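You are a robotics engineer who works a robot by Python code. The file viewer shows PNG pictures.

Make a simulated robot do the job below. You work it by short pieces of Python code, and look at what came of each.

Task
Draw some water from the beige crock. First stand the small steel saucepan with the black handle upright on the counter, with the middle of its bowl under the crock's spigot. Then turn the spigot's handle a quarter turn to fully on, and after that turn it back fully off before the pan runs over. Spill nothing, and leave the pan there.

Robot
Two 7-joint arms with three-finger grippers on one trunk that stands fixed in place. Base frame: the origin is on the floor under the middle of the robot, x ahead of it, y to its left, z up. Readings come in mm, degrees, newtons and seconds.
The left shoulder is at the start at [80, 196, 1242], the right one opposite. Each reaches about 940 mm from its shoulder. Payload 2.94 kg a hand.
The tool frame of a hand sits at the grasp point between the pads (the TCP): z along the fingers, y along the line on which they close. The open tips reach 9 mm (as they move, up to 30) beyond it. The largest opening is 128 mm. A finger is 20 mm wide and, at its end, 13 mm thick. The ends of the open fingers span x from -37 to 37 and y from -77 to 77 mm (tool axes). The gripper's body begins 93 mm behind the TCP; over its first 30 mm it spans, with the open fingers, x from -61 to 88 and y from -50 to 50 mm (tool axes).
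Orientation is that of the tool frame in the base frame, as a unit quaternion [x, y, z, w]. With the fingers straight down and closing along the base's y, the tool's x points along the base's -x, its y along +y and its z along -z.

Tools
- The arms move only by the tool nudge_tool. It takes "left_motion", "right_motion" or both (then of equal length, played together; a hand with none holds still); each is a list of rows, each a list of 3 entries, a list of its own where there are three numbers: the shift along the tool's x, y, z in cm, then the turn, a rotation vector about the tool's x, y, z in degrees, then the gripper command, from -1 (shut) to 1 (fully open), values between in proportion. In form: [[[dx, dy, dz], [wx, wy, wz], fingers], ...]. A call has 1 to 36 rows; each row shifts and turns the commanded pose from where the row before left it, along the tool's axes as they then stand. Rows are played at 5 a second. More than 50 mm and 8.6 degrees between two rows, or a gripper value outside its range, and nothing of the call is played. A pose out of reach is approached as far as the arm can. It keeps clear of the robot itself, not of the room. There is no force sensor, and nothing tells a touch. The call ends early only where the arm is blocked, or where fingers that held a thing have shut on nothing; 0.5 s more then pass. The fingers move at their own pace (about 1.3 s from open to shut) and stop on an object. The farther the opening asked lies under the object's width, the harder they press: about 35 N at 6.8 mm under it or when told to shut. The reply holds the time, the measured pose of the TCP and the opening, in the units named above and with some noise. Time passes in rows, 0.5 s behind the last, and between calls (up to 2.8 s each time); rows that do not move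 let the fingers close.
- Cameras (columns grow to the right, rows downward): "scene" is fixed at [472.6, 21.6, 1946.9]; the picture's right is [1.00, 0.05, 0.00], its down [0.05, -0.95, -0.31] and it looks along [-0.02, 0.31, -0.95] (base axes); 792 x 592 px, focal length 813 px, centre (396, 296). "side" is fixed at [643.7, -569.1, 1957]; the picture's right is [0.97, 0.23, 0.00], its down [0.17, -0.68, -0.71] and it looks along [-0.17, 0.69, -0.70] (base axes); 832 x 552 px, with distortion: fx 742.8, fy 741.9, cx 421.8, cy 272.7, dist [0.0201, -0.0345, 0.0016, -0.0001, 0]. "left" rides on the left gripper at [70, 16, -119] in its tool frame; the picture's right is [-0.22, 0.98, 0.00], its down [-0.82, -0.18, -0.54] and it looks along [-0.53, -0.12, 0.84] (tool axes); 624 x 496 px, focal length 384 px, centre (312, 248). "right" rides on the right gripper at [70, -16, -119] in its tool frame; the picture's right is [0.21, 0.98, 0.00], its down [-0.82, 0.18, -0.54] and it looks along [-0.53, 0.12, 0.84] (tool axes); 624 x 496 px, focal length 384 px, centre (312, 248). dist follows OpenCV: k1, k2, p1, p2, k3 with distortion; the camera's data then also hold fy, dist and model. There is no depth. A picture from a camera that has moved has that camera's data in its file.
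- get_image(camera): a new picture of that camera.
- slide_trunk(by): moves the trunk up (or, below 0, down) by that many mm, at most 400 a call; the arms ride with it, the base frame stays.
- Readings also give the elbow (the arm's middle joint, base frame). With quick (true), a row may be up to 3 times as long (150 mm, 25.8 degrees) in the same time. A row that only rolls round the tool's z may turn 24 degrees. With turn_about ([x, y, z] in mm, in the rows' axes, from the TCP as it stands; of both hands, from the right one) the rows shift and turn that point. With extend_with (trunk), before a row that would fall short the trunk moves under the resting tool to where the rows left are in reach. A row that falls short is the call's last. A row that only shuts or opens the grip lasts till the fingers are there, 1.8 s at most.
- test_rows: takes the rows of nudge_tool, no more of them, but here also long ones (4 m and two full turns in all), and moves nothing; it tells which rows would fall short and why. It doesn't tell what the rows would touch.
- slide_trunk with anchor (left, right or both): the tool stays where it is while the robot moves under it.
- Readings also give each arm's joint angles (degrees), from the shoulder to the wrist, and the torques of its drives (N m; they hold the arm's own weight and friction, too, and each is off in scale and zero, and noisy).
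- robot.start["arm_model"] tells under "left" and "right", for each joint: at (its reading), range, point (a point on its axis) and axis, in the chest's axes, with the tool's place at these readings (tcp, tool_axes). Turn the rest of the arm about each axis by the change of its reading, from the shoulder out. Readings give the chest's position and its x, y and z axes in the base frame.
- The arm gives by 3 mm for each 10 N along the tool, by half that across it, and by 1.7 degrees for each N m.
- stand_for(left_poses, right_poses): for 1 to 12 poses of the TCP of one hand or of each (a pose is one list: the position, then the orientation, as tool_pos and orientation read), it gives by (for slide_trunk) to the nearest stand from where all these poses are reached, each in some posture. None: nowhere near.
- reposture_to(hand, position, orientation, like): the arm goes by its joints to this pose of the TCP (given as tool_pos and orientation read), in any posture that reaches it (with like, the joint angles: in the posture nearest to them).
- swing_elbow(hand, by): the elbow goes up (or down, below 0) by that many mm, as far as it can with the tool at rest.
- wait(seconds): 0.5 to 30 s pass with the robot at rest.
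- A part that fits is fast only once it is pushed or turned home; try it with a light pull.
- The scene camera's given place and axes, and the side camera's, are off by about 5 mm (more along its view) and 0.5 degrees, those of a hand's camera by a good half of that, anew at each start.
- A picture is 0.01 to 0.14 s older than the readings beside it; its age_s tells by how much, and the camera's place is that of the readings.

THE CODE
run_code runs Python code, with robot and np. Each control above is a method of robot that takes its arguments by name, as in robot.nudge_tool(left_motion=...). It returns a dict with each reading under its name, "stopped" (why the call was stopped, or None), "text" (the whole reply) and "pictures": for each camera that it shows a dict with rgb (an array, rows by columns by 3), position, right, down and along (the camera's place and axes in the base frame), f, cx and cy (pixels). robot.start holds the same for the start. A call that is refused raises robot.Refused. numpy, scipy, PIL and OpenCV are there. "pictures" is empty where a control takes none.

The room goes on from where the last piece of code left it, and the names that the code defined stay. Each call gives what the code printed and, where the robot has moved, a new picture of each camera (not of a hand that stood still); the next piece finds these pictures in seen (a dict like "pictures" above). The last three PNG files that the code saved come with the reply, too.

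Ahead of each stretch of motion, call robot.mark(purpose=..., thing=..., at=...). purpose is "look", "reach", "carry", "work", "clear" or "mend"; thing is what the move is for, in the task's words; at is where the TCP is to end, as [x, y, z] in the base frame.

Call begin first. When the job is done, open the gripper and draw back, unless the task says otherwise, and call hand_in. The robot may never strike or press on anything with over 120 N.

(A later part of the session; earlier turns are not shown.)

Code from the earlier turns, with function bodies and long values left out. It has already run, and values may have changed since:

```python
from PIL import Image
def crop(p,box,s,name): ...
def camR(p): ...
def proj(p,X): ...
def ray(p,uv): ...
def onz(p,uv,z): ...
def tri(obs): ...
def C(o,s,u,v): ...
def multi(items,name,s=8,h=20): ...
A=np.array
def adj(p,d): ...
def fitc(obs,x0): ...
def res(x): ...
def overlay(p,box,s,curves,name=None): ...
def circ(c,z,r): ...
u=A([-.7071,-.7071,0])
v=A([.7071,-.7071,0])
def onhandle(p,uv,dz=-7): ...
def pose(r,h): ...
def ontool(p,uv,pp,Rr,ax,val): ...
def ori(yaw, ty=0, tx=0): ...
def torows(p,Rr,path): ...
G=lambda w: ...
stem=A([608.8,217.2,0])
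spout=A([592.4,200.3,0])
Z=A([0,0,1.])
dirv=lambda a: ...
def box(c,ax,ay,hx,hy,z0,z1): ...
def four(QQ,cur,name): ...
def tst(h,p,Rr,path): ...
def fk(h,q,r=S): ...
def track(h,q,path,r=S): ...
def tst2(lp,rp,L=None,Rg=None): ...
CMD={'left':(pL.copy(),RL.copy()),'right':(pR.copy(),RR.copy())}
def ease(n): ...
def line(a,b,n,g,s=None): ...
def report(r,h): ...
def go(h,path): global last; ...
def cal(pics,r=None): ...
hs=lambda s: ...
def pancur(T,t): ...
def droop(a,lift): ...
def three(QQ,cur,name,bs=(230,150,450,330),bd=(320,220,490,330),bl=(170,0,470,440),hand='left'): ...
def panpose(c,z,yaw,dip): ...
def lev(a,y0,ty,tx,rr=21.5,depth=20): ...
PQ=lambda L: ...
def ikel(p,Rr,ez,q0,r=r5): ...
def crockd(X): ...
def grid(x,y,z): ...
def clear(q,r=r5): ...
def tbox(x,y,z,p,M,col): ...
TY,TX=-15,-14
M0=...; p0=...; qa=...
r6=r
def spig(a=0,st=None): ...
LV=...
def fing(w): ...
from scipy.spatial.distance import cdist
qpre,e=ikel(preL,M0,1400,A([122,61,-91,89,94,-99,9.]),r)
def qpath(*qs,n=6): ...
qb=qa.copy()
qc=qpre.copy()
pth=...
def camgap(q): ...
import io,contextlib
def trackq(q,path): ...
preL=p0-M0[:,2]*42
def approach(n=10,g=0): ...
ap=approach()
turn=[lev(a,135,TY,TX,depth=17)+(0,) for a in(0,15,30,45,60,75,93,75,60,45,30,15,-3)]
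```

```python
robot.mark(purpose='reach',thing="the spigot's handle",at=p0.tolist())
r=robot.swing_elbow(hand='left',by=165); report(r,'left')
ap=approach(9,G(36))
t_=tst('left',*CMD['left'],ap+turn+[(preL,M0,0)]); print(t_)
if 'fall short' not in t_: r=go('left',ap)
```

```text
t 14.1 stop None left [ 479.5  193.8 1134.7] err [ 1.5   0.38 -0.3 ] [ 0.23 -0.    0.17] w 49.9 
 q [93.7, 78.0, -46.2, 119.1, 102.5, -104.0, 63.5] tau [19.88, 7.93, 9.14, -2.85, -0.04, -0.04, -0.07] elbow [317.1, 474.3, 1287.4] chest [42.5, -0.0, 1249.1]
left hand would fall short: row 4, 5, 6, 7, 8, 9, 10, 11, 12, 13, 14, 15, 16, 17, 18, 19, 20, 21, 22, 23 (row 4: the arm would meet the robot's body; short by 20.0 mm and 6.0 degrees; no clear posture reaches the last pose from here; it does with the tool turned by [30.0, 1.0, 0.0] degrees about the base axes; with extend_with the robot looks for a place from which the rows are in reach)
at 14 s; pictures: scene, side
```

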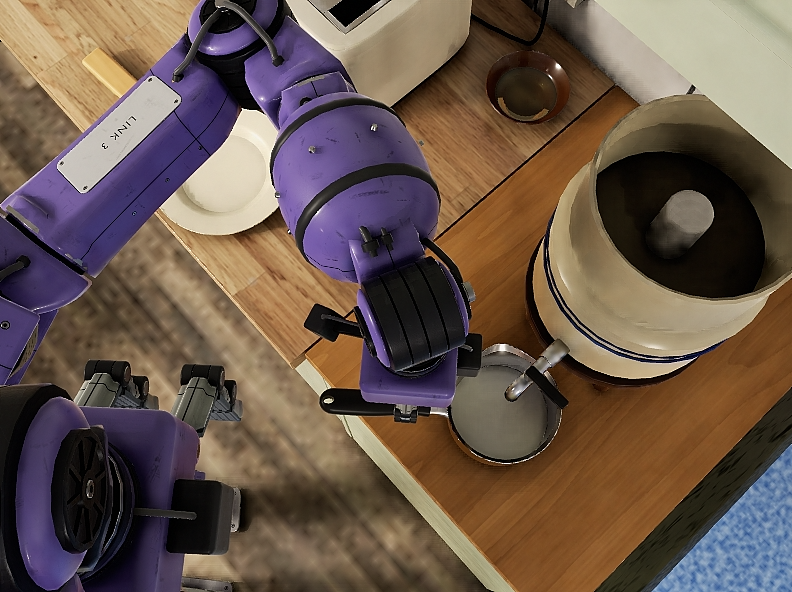

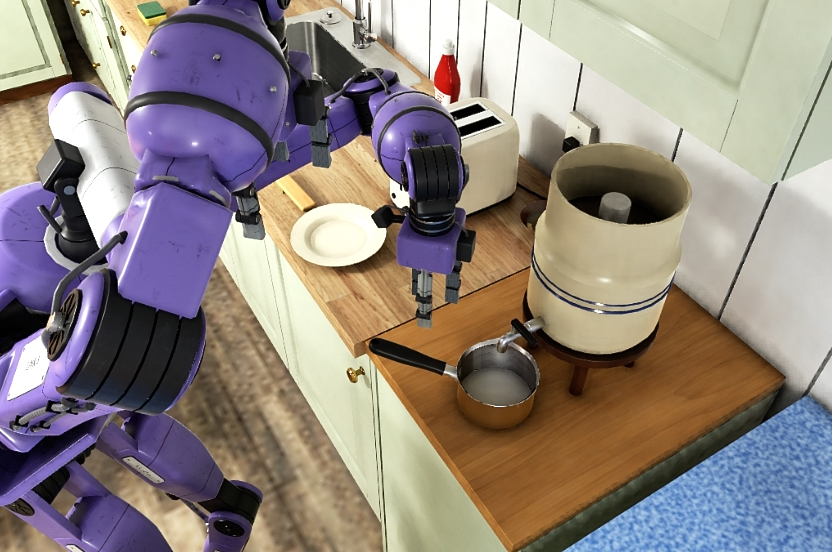

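```python
print(r['text']); r7=r; qa=A(r['left_joint angles'])
import re
def firstfail(h,start,pth):
    t=tst(h,*start,pth); m=re.search(r'\(row (\d+): ([^;]*); short by ([\d.]+) mm and ([\d.]+)',t)
    return (int(m.group(1)),m.group(2)[:40],m.group(3),m.group(4)) if m else None
pC,RC=CMD['left']
for name,pe,Me in[('up',pC+A([0,0,150]),RC),('up lean',pC+A([0,-110,180]),ori(178,0,30)),('fwd',pC+A([200,0,0]),RC),('fwd lean',pC+A([250,-110,30]),ori(178,10,30)),('right lean',pC+A([0,-350,30]),ori(178,0,30)),('left up',pC+A([0,200,150]),RC),('roll',pC,ori(100,0,0)),('back up',pC+A([-150,100,150]),RC)]:
    pth=line((pC,RC),(pe,Me),20,0,np.arange(1,21)/20)
    f=firstfail('left',(pC,RC),pth); qs=trackq(qa,pth); k=(f[0] if f else 20)-1
    print(name,f,np.round(qs[k]),camgap(qs[k]),np.round(fk('left',qs[k],r6)[2][[3,5]]).tolist())
```

```text
t: 14.1
left_tool_pos: [479.5, 193.8, 1134.7]
left_orientation: [0.016, 1.0, 0.002, 0.0]
left_gripper_width: 49.9
left_joint angles: [93.7, 78.0, -46.2, 119.1, 102.5, -104.0, 63.5]
left_joint torques: [19.88, 7.93, 9.14, -2.85, -0.04, -0.04, -0.07]
left_elbow: [317.1, 474.3, 1287.4]
left hand out of reach, approached as far as the arm can: row 1
right_tool_pos: [336.4, 34.7, 1436.7]
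right_orientation: [-0.001, 1.0, 0.0, 0.0]
right_gripper_width: 127.9
right_joint angles: [152.1, 49.6, -60.7, 94.0, -43.1, 113.7, -84.6]
right_joint torques: [15.78, 4.85, 8.01, -5.67, 0.09, -0.04, -0.04]
right_elbow: [342.8, -264.4, 1518.9]
trunk travel left (down, up): [-455.0, 92.0]
chest position: [42.5, -0.0, 1249.1]
chest axes: [[0.9155, 0.0, -0.4024], [0.0, 1.0, 0.0001], [0.4024, 0.0, 0.9155]]
up (9, "the arm would meet the robot's body", '6.0', '0.0') [ 101.   78.  -44.  115.  109. -111.   64.] 104 [[325.0, 466.0, 1313.0], [478.0, 193.0, 1440.0]]
up lean (19, "the arm would meet the robot's body", '8.0', '1.0') [104.  72. -34. 107. 122. -97.  69.] 122 [[348.0, 443.0, 1320.0], [482.0, 202.0, 1515.0]]
fwd (18, "the arm would meet the robot's body", '9.0', '0.0') [ 103.   60.  -54.   79.   89. -107.   40.] 91 [[398.0, 387.0, 1278.0], [658.0, 193.0, 1373.0]]
fwd lean None [ 99.  53. -44.  69.  97. -86.  39.] 118 [[416.0, 358.0, 1250.0], [691.0, 202.0, 1368.0]]
right lean None [104.  40. -49. 107.  94. -82.  87.] 135 [[447.0, 273.0, 1244.0], [482.0, -38.0, 1371.0]]
left up (16, "the arm would meet the robot's body", '4.0', '0.0') [  96.   96.  -39.  103.  110. -115.   37.] 74 [[226.0, 519.0, 1342.0], [478.0, 353.0, 1493.0]]
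roll None [  90.   76.  -41.  120.  102. -106.  -14.] 91 [[321.0, 474.0, 1272.0], [478.0, 194.0, 1373.0]]
back up None [ 100.  110.  -31.  126.  132. -112.   54.] 94 [[138.0, 532.0, 1378.0], [328.0, 293.0, 1523.0]]
at 14 s; pictures: scene, side
```

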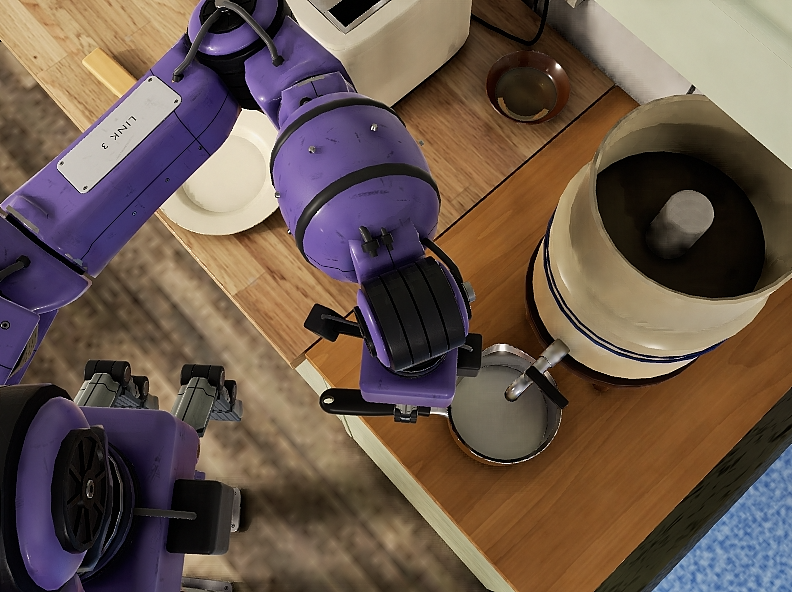

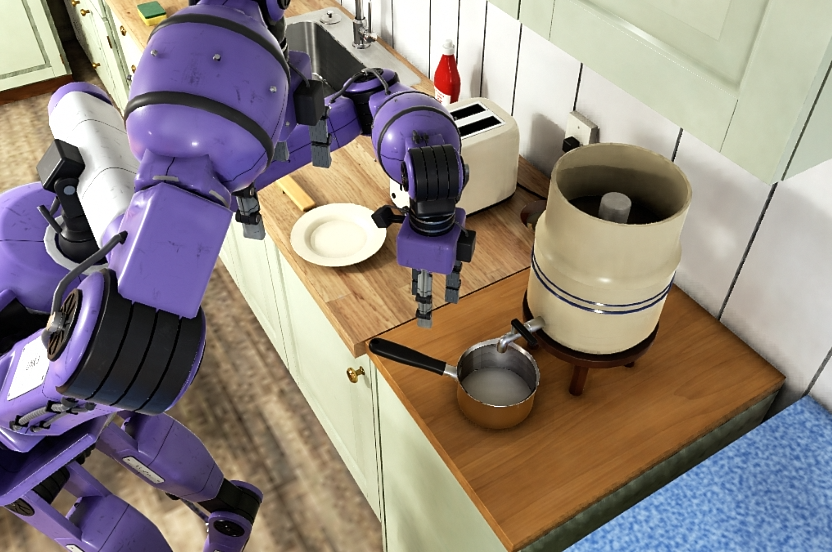

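```python
robot.mark(purpose='reach',thing="the spigot's handle",at=p0.tolist())
r=robot.slide_trunk(by=90,anchor='left'); report(r,'left'); print(r['text']); r6=r; qa=A(r['left_joint angles'])
preL=p0-M0[:,2]*34
ap=approach(9,G(36))
print([round(cdist(p+fing(44)@M.T,LV).min()) for p,M,g in ap])
t_=tst('left',*CMD['left'],ap+turn+[(preL,M0,0)]); print(t_)
for q in trackq(qa,ap+turn): print(np.round(q),camgap(q),clear(q,r6))
```

```text
t 16.2 stop None left [ 481.3  192.2 1134.2] err [ 3.3  -1.22 -0.8 ] [0.12 0.11 0.17] w 49.9 
 q [76.0, 68.1, -59.5, 110.0, 91.4, -93.1, 56.3] tau [22.96, 9.27, 10.41, -0.62, 0.06, -0.12, -0.02] elbow [275.2, 462.8, 1351.6] chest [-14.7, 0.5, 1341.0]
t: 16.2
left_tool_pos: [481.3, 192.2, 1134.2]
left_orientation: [0.016, 1.0, 0.001, -0.001]
left_gripper_width: 49.9
left_joint angles: [76.0, 68.1, -59.5, 110.0, 91.4, -93.1, 56.3]
left_joint torques: [22.96, 9.27, 10.41, -0.62, 0.06, -0.12, -0.02]
left_elbow: [275.2, 462.8, 1351.6]
right_tool_pos: [338.5, 35.1, 1525.1]
right_orientation: [0.0, 1.0, -0.002, 0.001]
right_gripper_width: 127.9
right_joint angles: [150.6, 49.9, -89.9, 87.7, -36.0, 101.6, -108.5]
right_joint torques: [15.58, 5.76, 7.23, -7.03, 0.01, 0.01, 0.02]
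right_elbow: [220.4, -266.9, 1673.7]
trunk travel left (down, up): [-545.0, 2.0]
chest position: [-14.7, 0.5, 1341.0]
chest axes: [[0.9918, 0.0, -0.1274], [0.0, 1.0, 0.0], [0.1274, 0.0, 0.9918]]
[75, 61, 43, 30, 29, 27, 23, 20, 20]
every row is in reach
[ 77.  67. -60. 108.  91. -94.  53.] 116 [107. 125. 143.]
[ 79.  64. -61. 104.  90. -96.  48.] 110 [ 94. 117. 130.]
[ 81.  61. -63. 100.  89. -99.  42.] 103 [ 78. 109. 116.]
[  84.   58.  -65.   94.   88. -102.   34.] 95 [ 63. 104. 103.]
[  86.   54.  -67.   88.   86. -103.   26.] 88 [ 52. 101.  92.]
[  88.   51.  -69.   83.   84. -104.   17.] 84 [45. 99. 84.]
[  89.   48.  -71.   77.   81. -105.   10.] 84 [39. 97. 78.]
[  90.   45.  -73.   73.   80. -104.    4.] 86 [32. 96. 73.]
[  91.   44.  -74.   71.   78. -104.    1.] 87 [27. 95. 71.]
[  88.   44.  -75.   71.   77. -101.    1.] 92 [19. 76. 58.]
[ 88.  48. -75.  80.  75. -98.  -9.] 102 [20. 90. 71.]
[ 87.  51. -76.  87.  73. -94. -19.] 112 [24. 99. 83.]
[ 86.  55. -76.  94.  72. -89. -31.] 123 [ 30. 104.  95.]
[ 85.  60. -76.  99.  71. -84. -44.] 132 [ 29. 105. 107.]
[ 84.  64. -75. 103.  71. -78. -58.] 136 [ 23. 102. 118.]
[ 82.  68. -74. 105.  74. -71. -78.] 136 [ 21.  92. 129.]
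[ 84.  64. -75. 103.  71. -78. -58.] 136 [ 23. 102. 118.]
[ 85.  60. -75.  99.  71. -84. -44.] 132 [ 29. 105. 107.]
[ 86.  55. -76.  94.  72. -89. -31.] 123 [ 30. 104.  95.]
[ 87.  51. -76.  87.  73. -94. -19.] 112 [24. 99. 83.]
[ 88.  48. -75.  80.  75. -98.  -9.] 102 [20. 90. 71.]
[  88.   44.  -74.   70.   77. -102.    3.] 91 [18. 73. 55.]
at 16 s; pictures: scene, right, side
```

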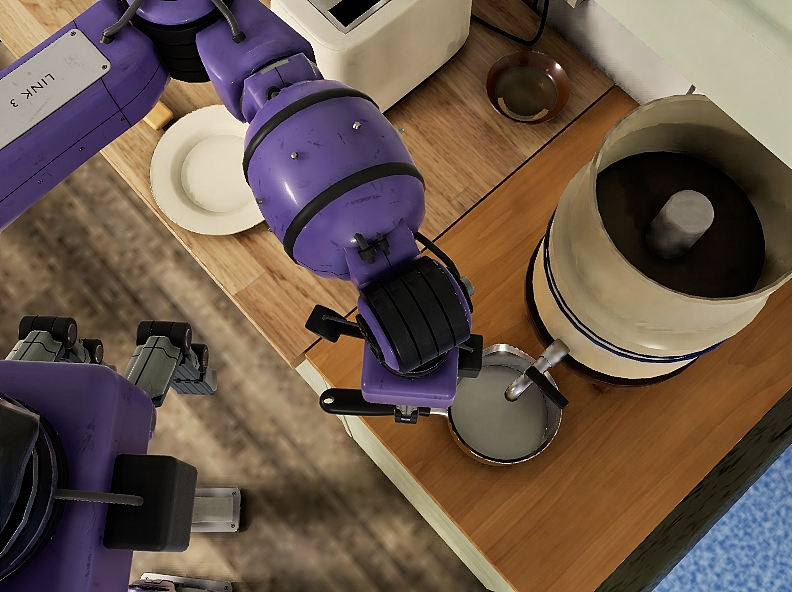

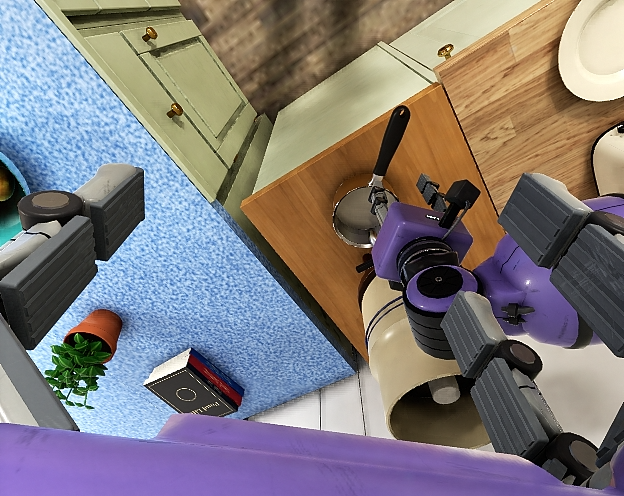

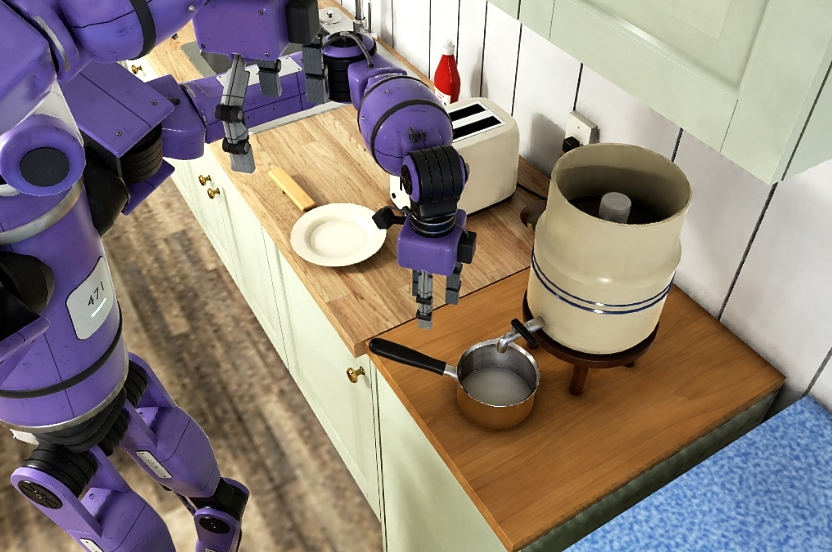

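```python
CMD['left']=(CMD['left'][0]+A([2.5,-0.5,-0.5]),CMD['left'][1])
ap=approach(10,G(34))
r=go('left',ap)
```

```text
t 18.8 stop None left [ 624.6  186.3 1136.4] err [-0.31  2.06  0.3 ] [0.16 0.12 0.11] w 34.0 
 q [91.5, 44.3, -74.8, 71.0, 79.2, -103.6, 0.9] tau [29.58, 8.3, 8.96, -1.57, -0.57, -0.36, 0.01] elbow [368.8, 320.9, 1366.9] chest [-14.8, 0.8, 1340.7]
at 19 s; pictures: scene, left, side
```

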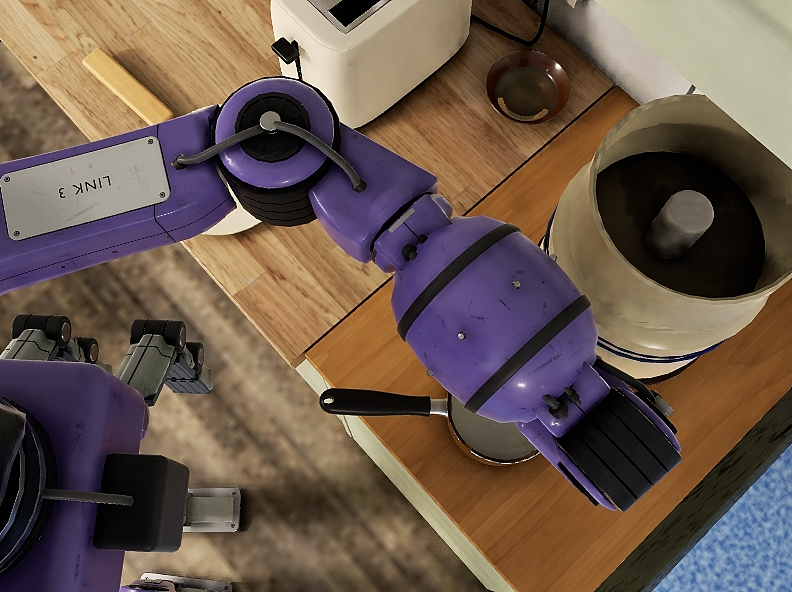

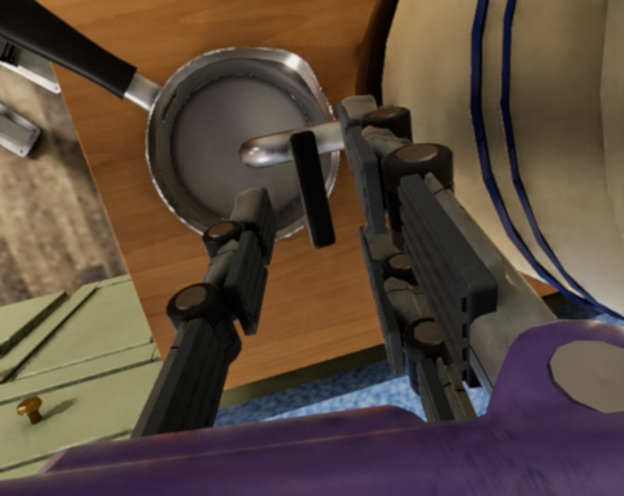

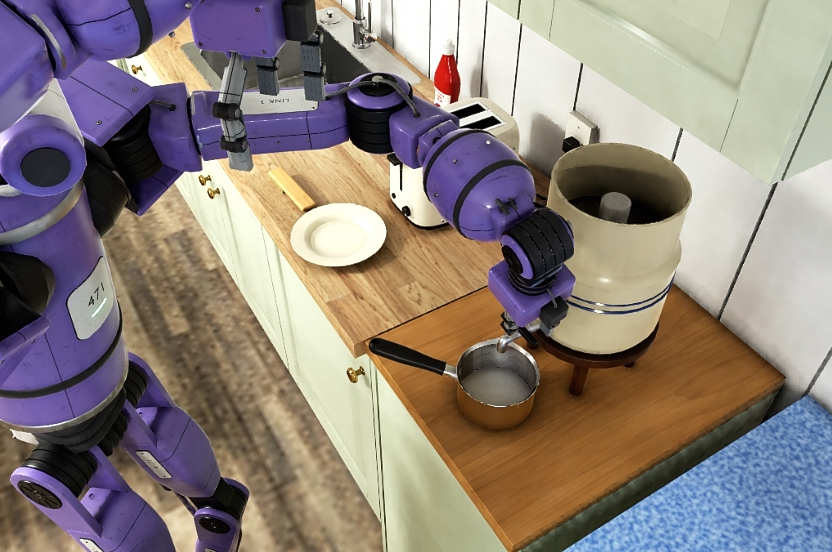

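```python
r8=r; Q8=cal({c:seen[c] for c in('scene','side','left')}); p8,R8=pose(r8,'left')
print(R8.T@(seen['left']['position']-p8))
cur=spig()
for x,y in[(0,-17),(27,17),(-27,17)]:
    cur.append((A([p8+R8@A([x+i*10,y,z]) for i,z in[(1,29),(-1,29),(-1,0),(1,0),(1,29)]]),'magenta'))
overlay(Q8['left'],(220,80,400,290),6,cur,'f.png')
im=np.array(Image.fromarray(seen['left']['rgb']).crop((230,105,360,265)).resize((1040,1280),Image.BICUBIC)).astype(float)
Image.fromarray((255*(im/255)**.55).astype(np.uint8)).save('g.png')
```

```text
[  71.07   15.05 -119.39]
at 19 s; pictures: f.png, g.png
```

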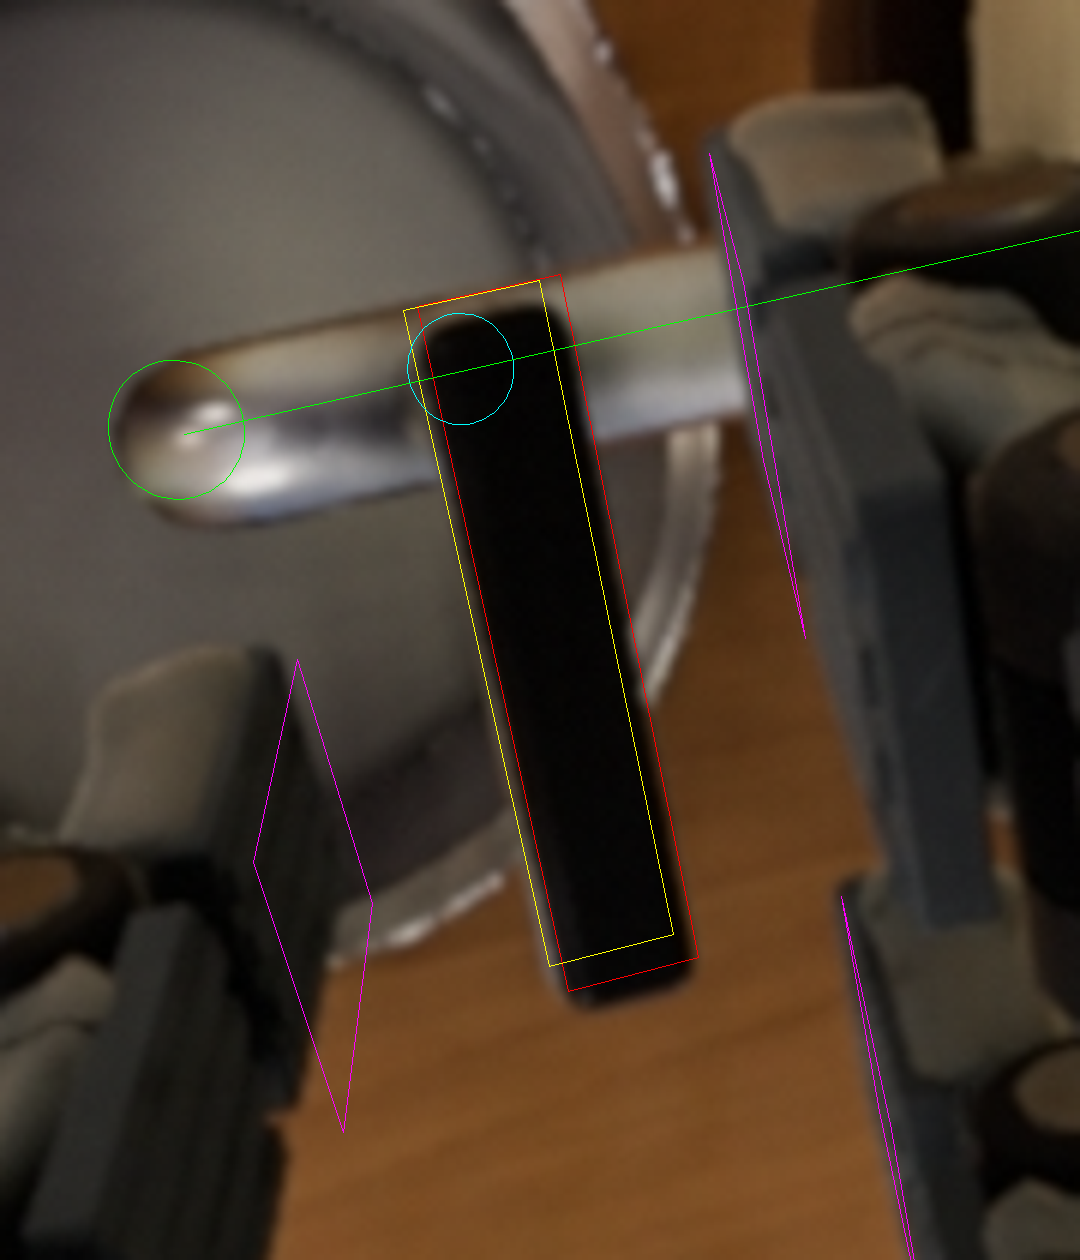

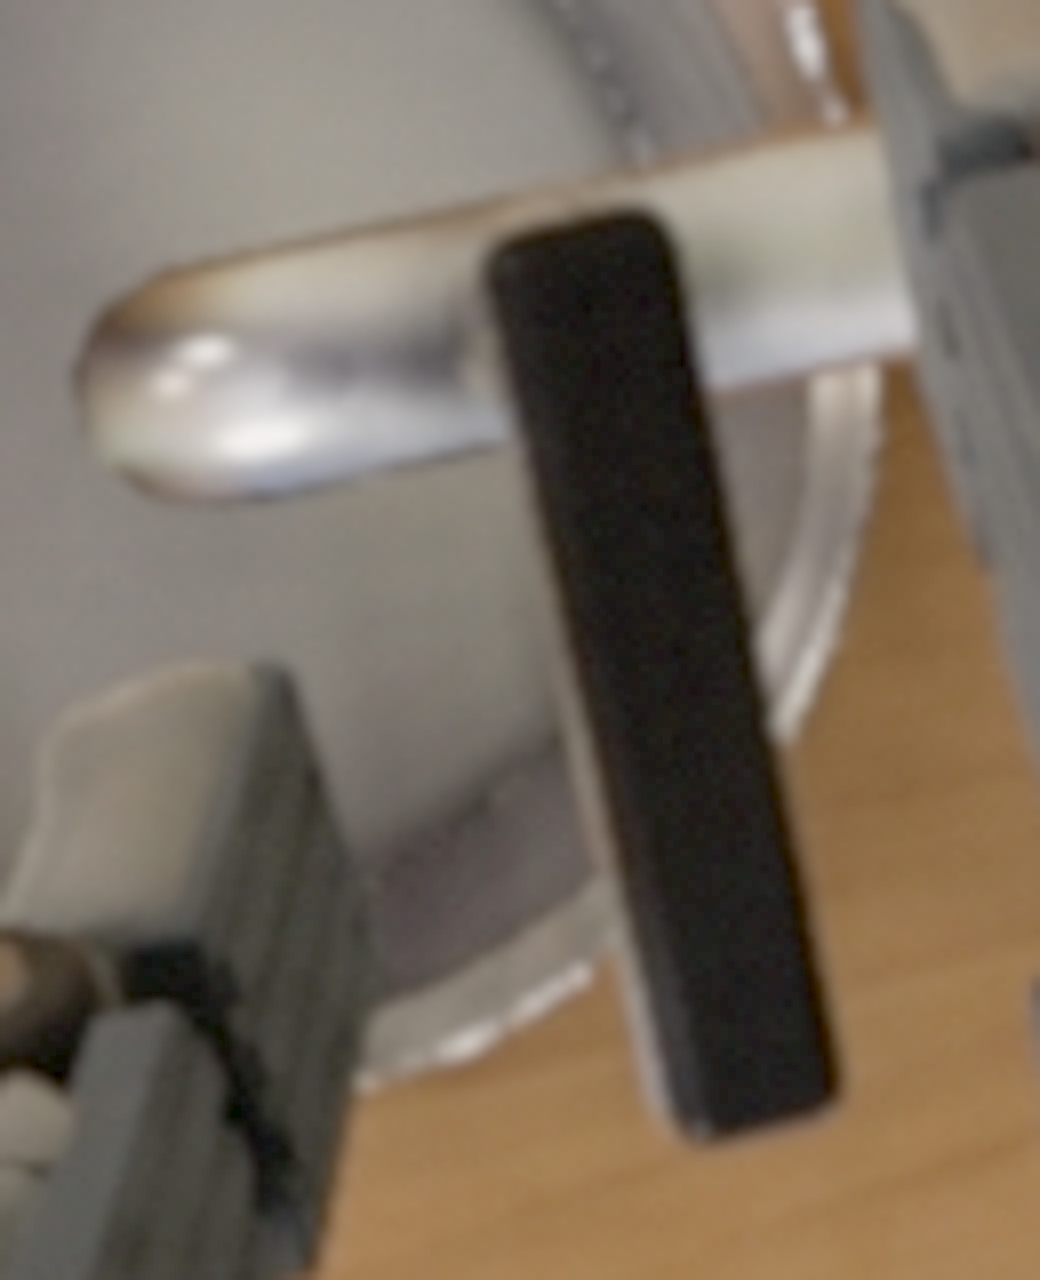

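```python
stem=stem+1.1*v-0.1*u
CMD['left']=(CMD['left'][0]+A([-1,1.5,0]),CMD['left'][1])
LP=lambda a:lev(a,135,TY,TX,rr=22.7,depth=17)
p0,M0=LP(0)
path=line(CMD['left'],(p0,M0),4,G(28))+[(p0,M0,G(8)),(p0,M0,G(8))]
r=go('left',path)
print(tst('left',*CMD['left'],[LP(a)+(G(8),) for a in list(np.linspace(0,96,15))+list(np.linspace(96,-5,15))]+[(p0-M0[:,2]*35,M0,0)]))
```

```text
t 21.3 stop None left [ 626.5  195.4 1104.4] err [0.5  0.88 0.17] [ 0.24  0.37 -0.11] w 14.2 
 q [88.8, 44.0, -75.3, 70.3, 77.5, -100.9, 0.2] tau [29.53, 7.55, 8.75, -1.21, -0.07, -0.89, -0.05] elbow [370.8, 322.0, 1351.2] chest [-14.4, 0.5, 1340.6]
every row is in reach
at 21 s; pictures: scene, left, side
```

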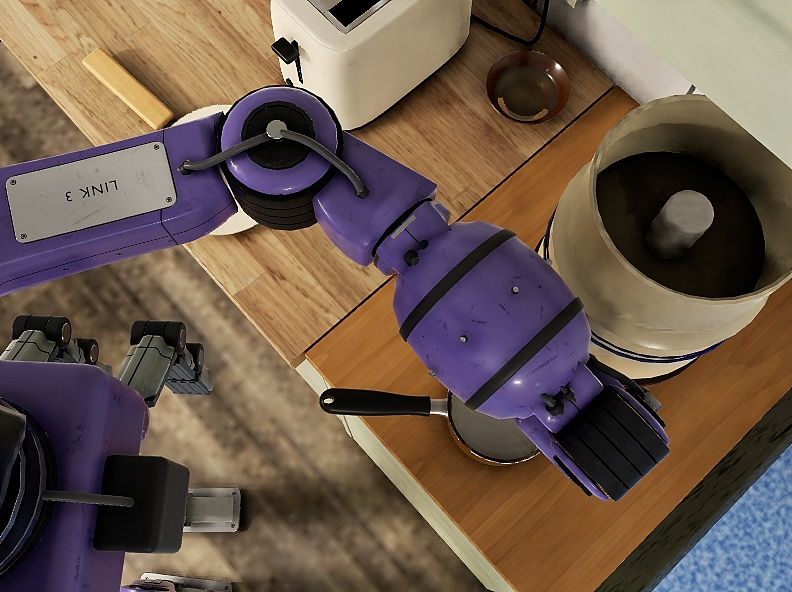

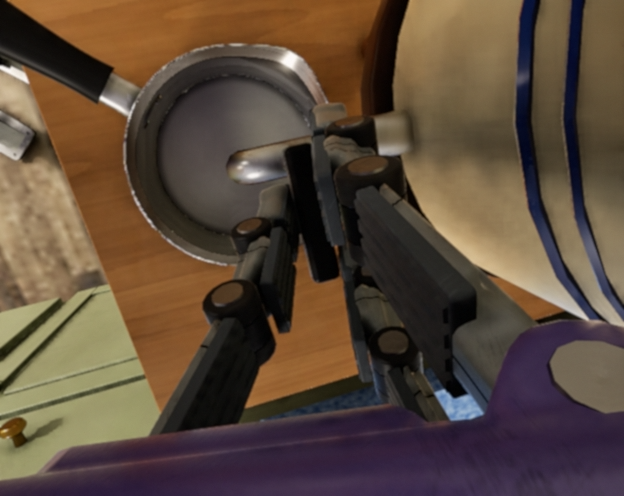

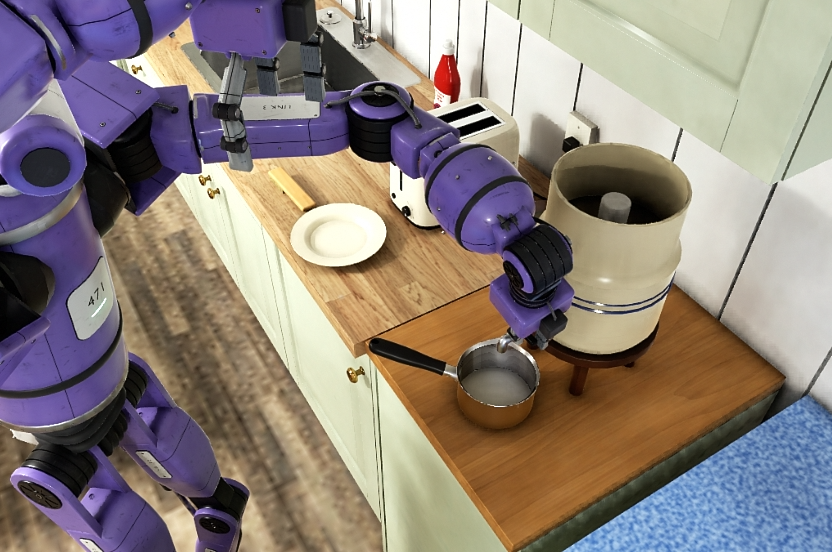

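```python
Q9=cal({c:seen[c] for c in('scene','side','left')}); r9=r
robot.mark(purpose='work',thing="the spigot's handle",at=LP(91.5)[0].tolist())
r=go('left',[LP(a)+(G(8),) for a in(3,7)])
```

```text
t 22.2 stop None left [ 624.9  194.4 1104.6] err [1.7  1.71 0.37] [-0.03  0.25  0.45] w 13.5 
 q [88.5, 45.5, -75.3, 74.0, 76.6, -99.6, -3.7] tau [30.48, 6.34, 9.83, 0.1, 0.06, -0.43, -0.23] elbow [366.1, 332.1, 1352.8] chest [-13.9, 0.4, 1339.7]
at 22 s; pictures: scene, left, side
```

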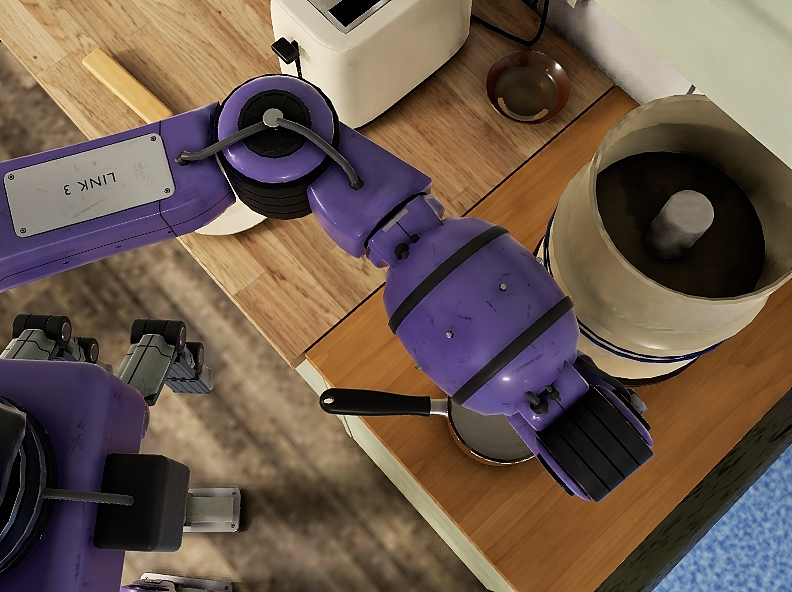

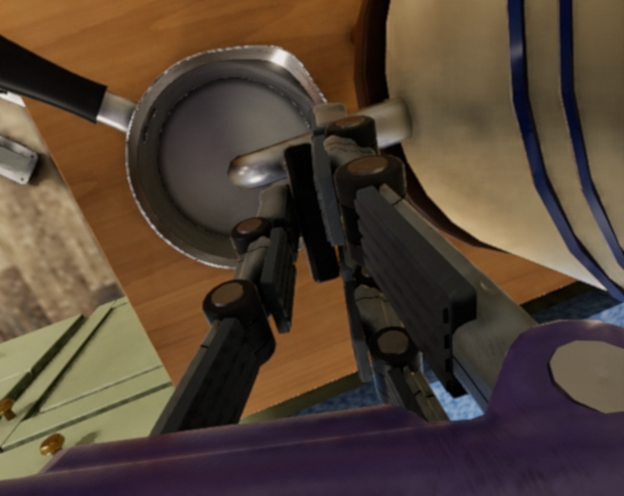

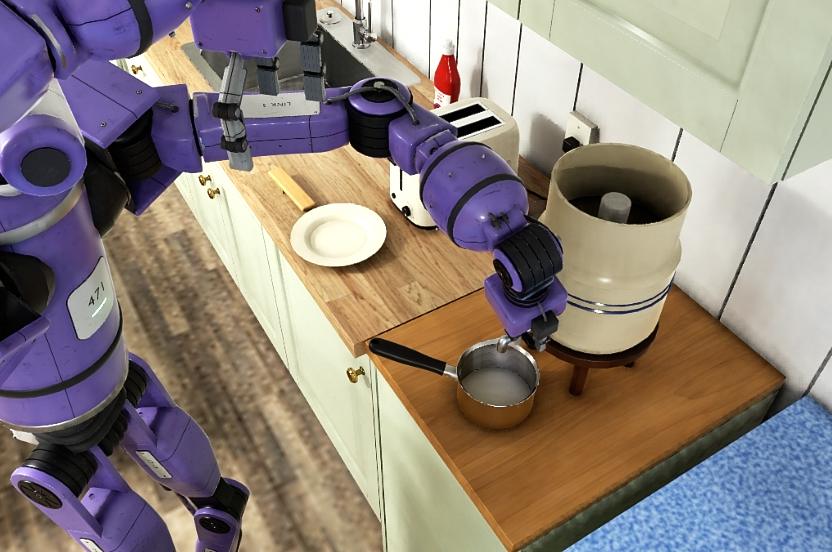

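```python
angs=[13,21.4,29.8,38.2,46.6,55,63.4,71.8,80,87,92]
r=go('left',[LP(a)+(G(8),) for a in angs]); r10=r
def snap(c):
    x=robot.get_image(camera=c); return x['pictures'][c],x.get('t')
def levels(p,name,bx=(445,310,555,435),s=8):
    cur=[(circ(spout,z,63)[12:25],col) for z,col in[(912,'red'),(930,'yellow'),(950,'lime'),(970,'cyan')]]
    q=cal({'side':p})['side']; a=overlay(q,bx,s,[]); b=overlay(q,bx,s,cur)
    im=Image.new('RGB',(a.width*2,a.height)); im.paste(a,(0,0)); im.paste(b,(a.width,0)); im.save(name)
try:
    s10,t10=snap('side'); print(t10); levels(s10,'h.png')
except Exception as e: print(e)
```

```text
t 24.8 stop None left [ 589.1  199.6 1104.9] err [ 1.98 -1.32  0.67] [ 0.25 -0.06  1.5 ] w 13.9 
 q [83.3, 67.7, -75.6, 104.7, 73.9, -71.2, -74.8] tau [23.19, 6.93, 9.95, 1.74, 0.58, 0.08, -0.61] elbow [288.5, 447.6, 1375.2] chest [-13.5, -0.9, 1339.1]
None
at 25 s; pictures: scene, left, side, h.png
```

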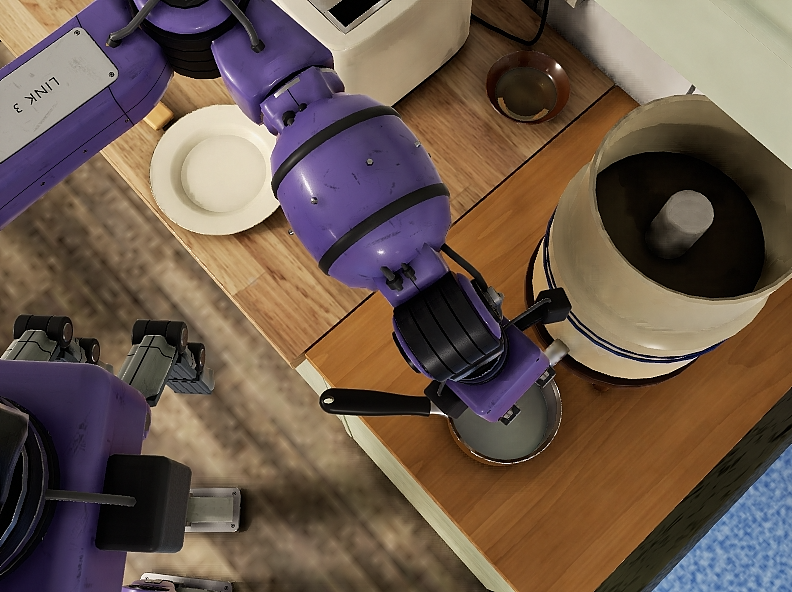

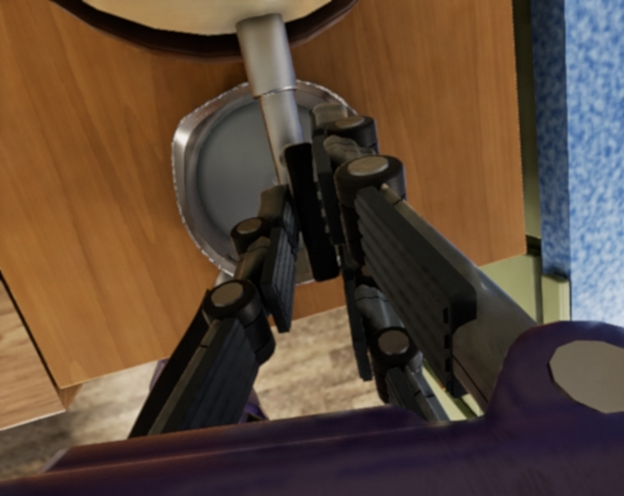

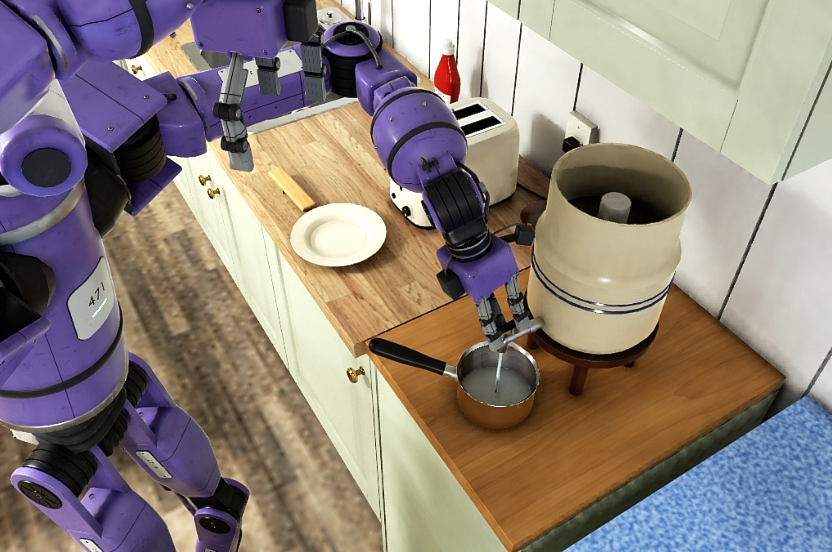

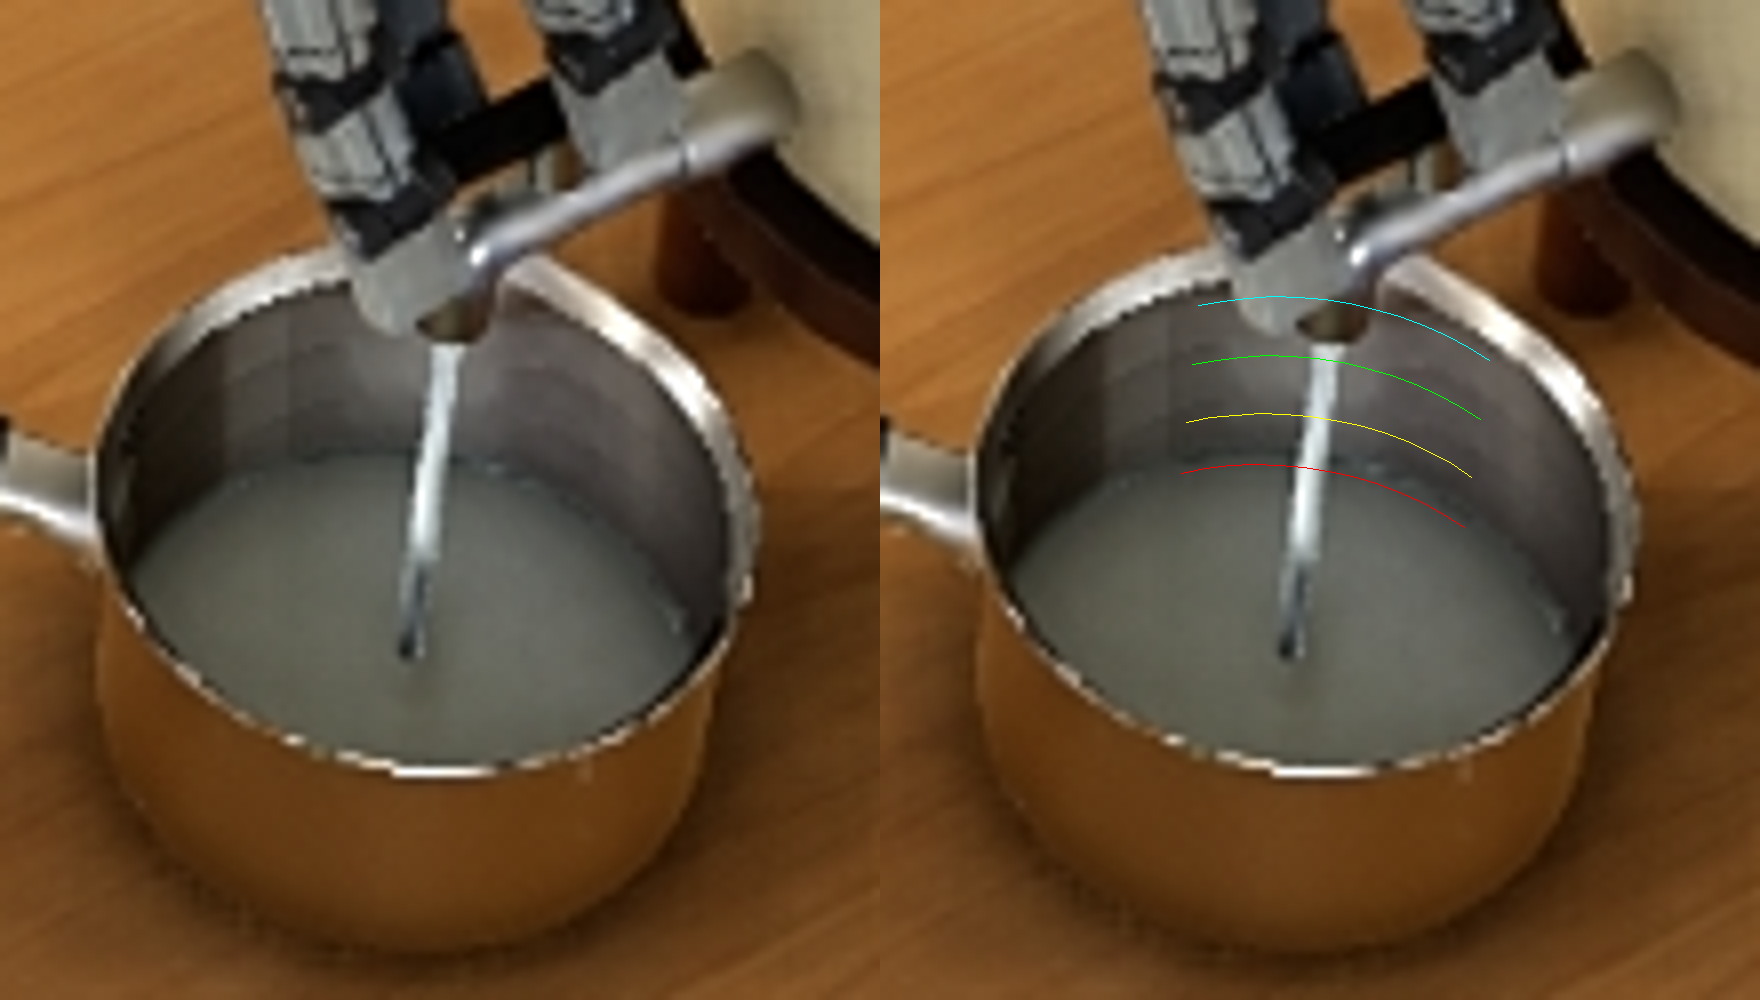

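```python
robot.mark(purpose='work',thing="the spigot's handle",at=LP(-2)[0].tolist())
angs=list(92-8.5*np.arange(1,11))+[1.5,-2]
r=go('left',[LP(a)+(G(8),) for a in angs]); r11=r
s11,_=snap('side'); levels(s11,'i.png')
```

```text
t 27.4 stop None left [ 627.3  194.6 1103.8] err [ 0.54 -0.51 -0.43] [ 0.1   0.2  -1.51] w 13.9 
 q [88.4, 43.8, -74.4, 70.0, 77.1, -101.5, 0.6] tau [30.18, 8.51, 9.04, -0.89, 0.09, -0.55, 0.81] elbow [370.9, 320.3, 1349.6] chest [-14.4, 0.7, 1339.0]
at 27 s; pictures: scene, left, side, i.png
```

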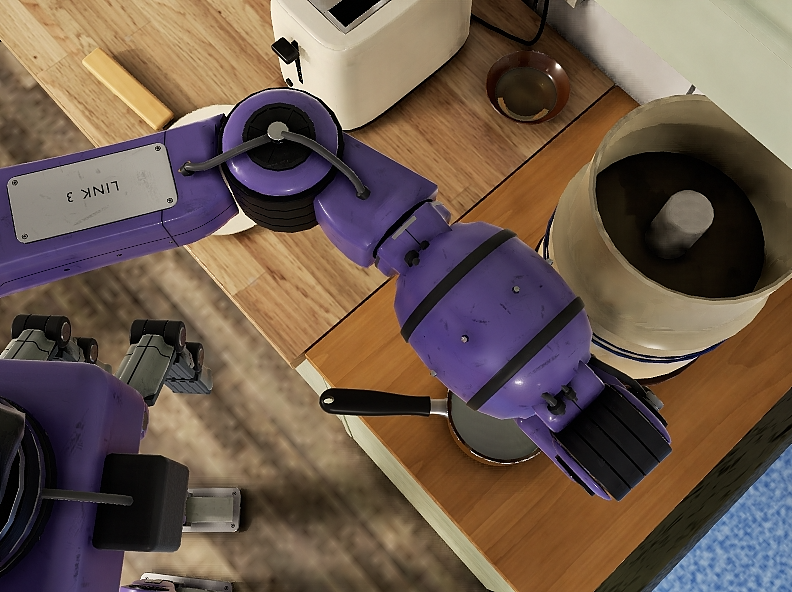

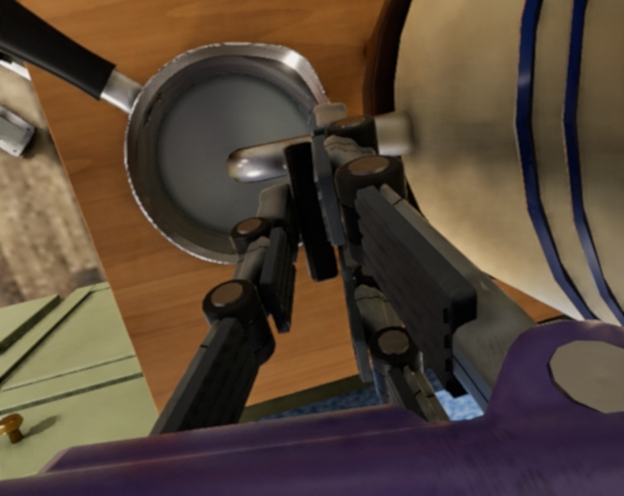

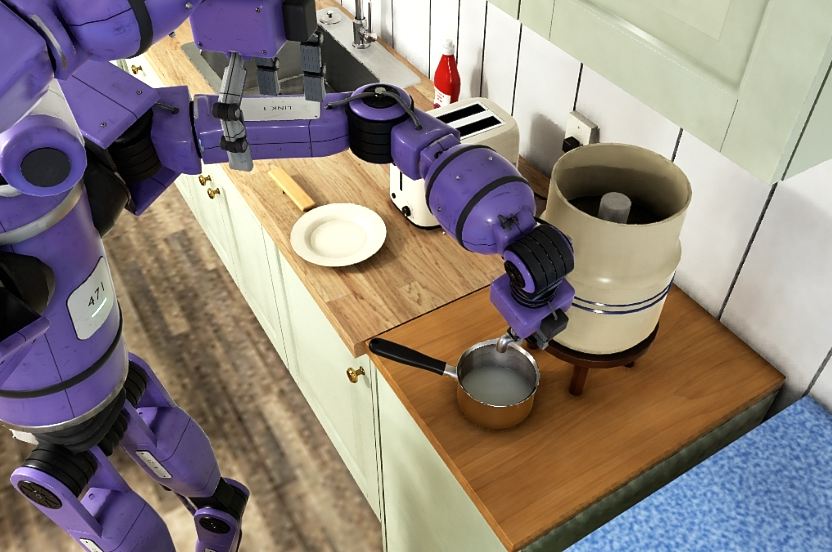

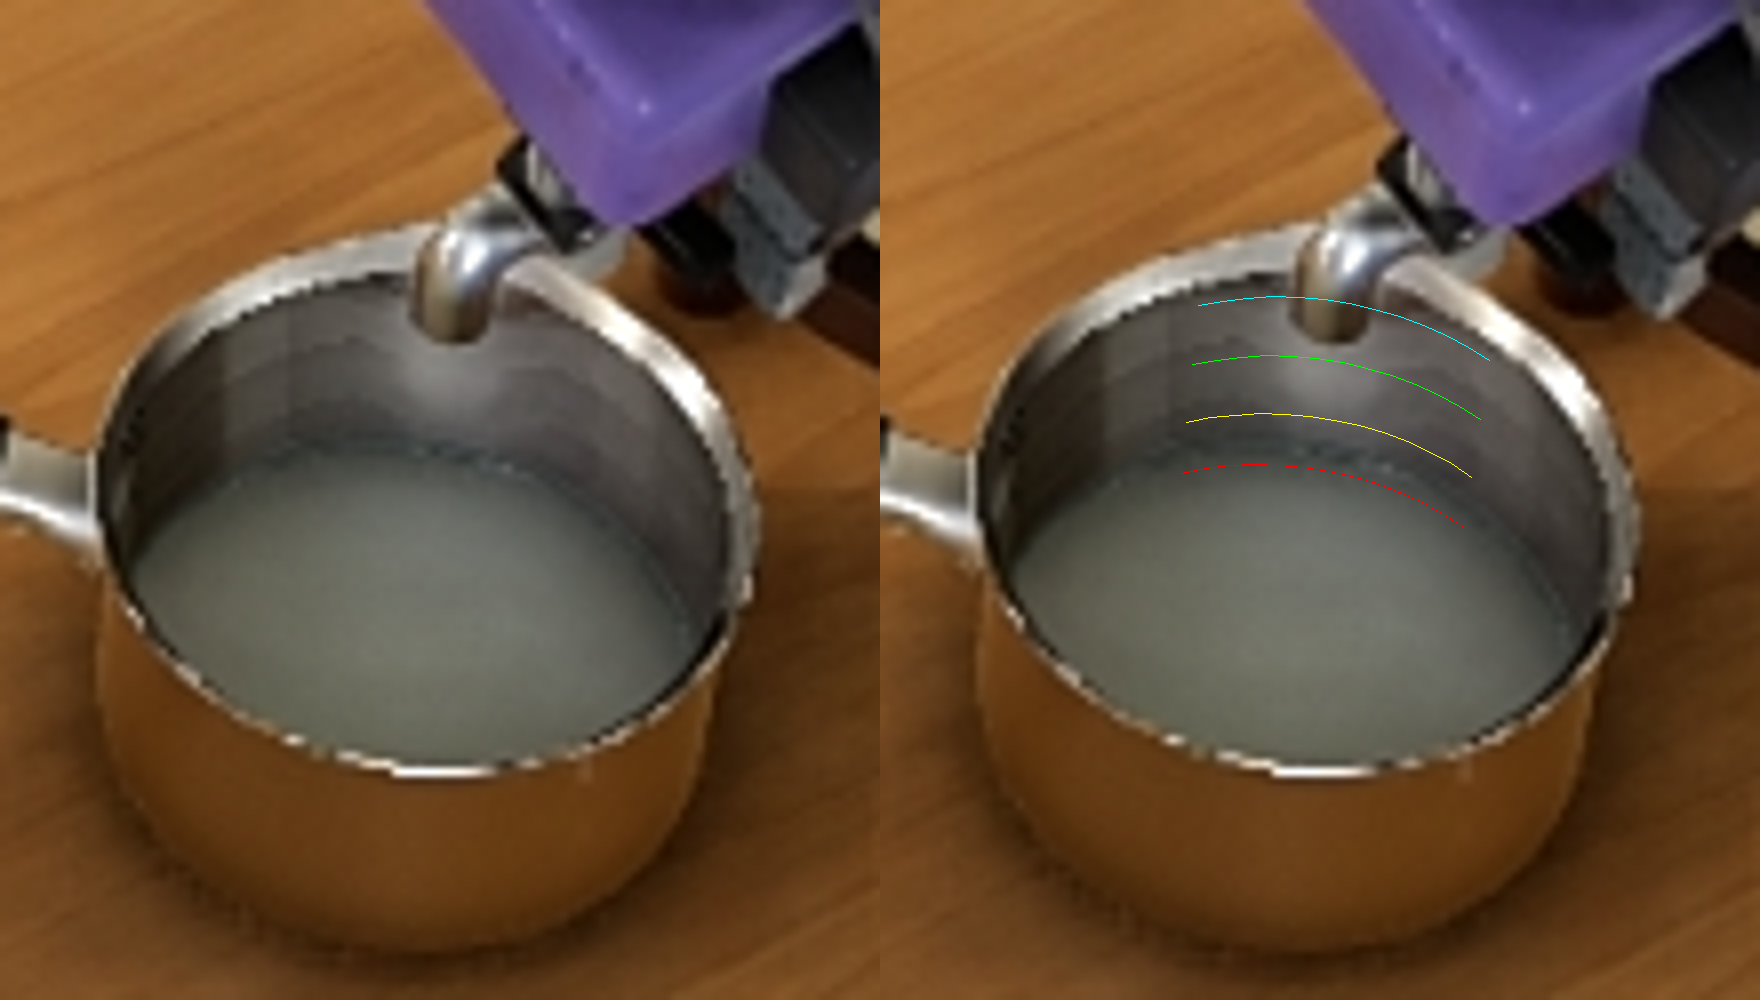

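```python
ims=[snap('side')[0]['rgb'].astype(float) for i in range(5)]
now=np.mean(ims,0); emp=(Q9['side']['rgb'].astype(float)+Q8['side']['rgb'].astype(float))/2
from scipy.ndimage import map_coordinates
for z in range(908,945,2):
    X=A([spout+63*dirv(a)+z*Z for a in np.arange(50,140,1.)]); uv=proj(Q9['side'],X)-.5
    f=lambda im:A([map_coordinates(im[...,k],[uv[:,1],uv[:,0]],order=1).mean() for k in range(3)])
    a,b=f(now),f(emp); print(z,np.round(b),np.round(a),round((a[2]-a[0])-(b[2]-b[0]),1))
d=(now[...,2]-now[...,0])-(emp[...,2]-emp[...,0])
q=dict(Q9['side']); q['rgb']=np.repeat(np.clip(100+d*8,0,255).astype(np.uint8)[...,None],3,2)
overlay(q,(445,310,555,435),8,[(circ(spout,z,63)[12:25],col) for z,col in[(912,'red'),(930,'yellow')]],'j.png')
```

```text
908 [75. 71. 65.] [79. 81. 74.] 4.4
910 [71. 68. 63.] [76. 78. 72.] 4.3
912 [67. 64. 59.] [72. 75. 69.] 4.4
914 [61. 58. 54.] [68. 71. 66.] 4.6
916 [58. 55. 52.] [64. 67. 63.] 5.1
918 [59. 56. 52.] [62. 65. 61.] 5.3
920 [61. 58. 55.] [59. 62. 58.] 5.2
922 [63. 60. 57.] [60. 61. 58.] 4.4
924 [65. 62. 59.] [63. 63. 60.] 3.0
926 [68. 65. 62.] [65. 63. 61.] 1.6
928 [72. 68. 65.] [69. 66. 63.] 0.7
930 [75. 71. 68.] [72. 69. 66.] 0.3
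932 [77. 74. 71.] [75. 72. 69.] 0.1
934 [80. 76. 73.] [78. 75. 72.] 0.1
936 [84. 80. 77.] [82. 78. 75.] 0.1
938 [87. 83. 80.] [85. 81. 78.] 0.0
940 [90. 86. 82.] [88. 84. 80.] 0.1
942 [92. 89. 84.] [90. 87. 83.] 0.1
944 [94. 90. 86.] [92. 88. 84.] 0.1
at 27 s; pictures: j.png
```

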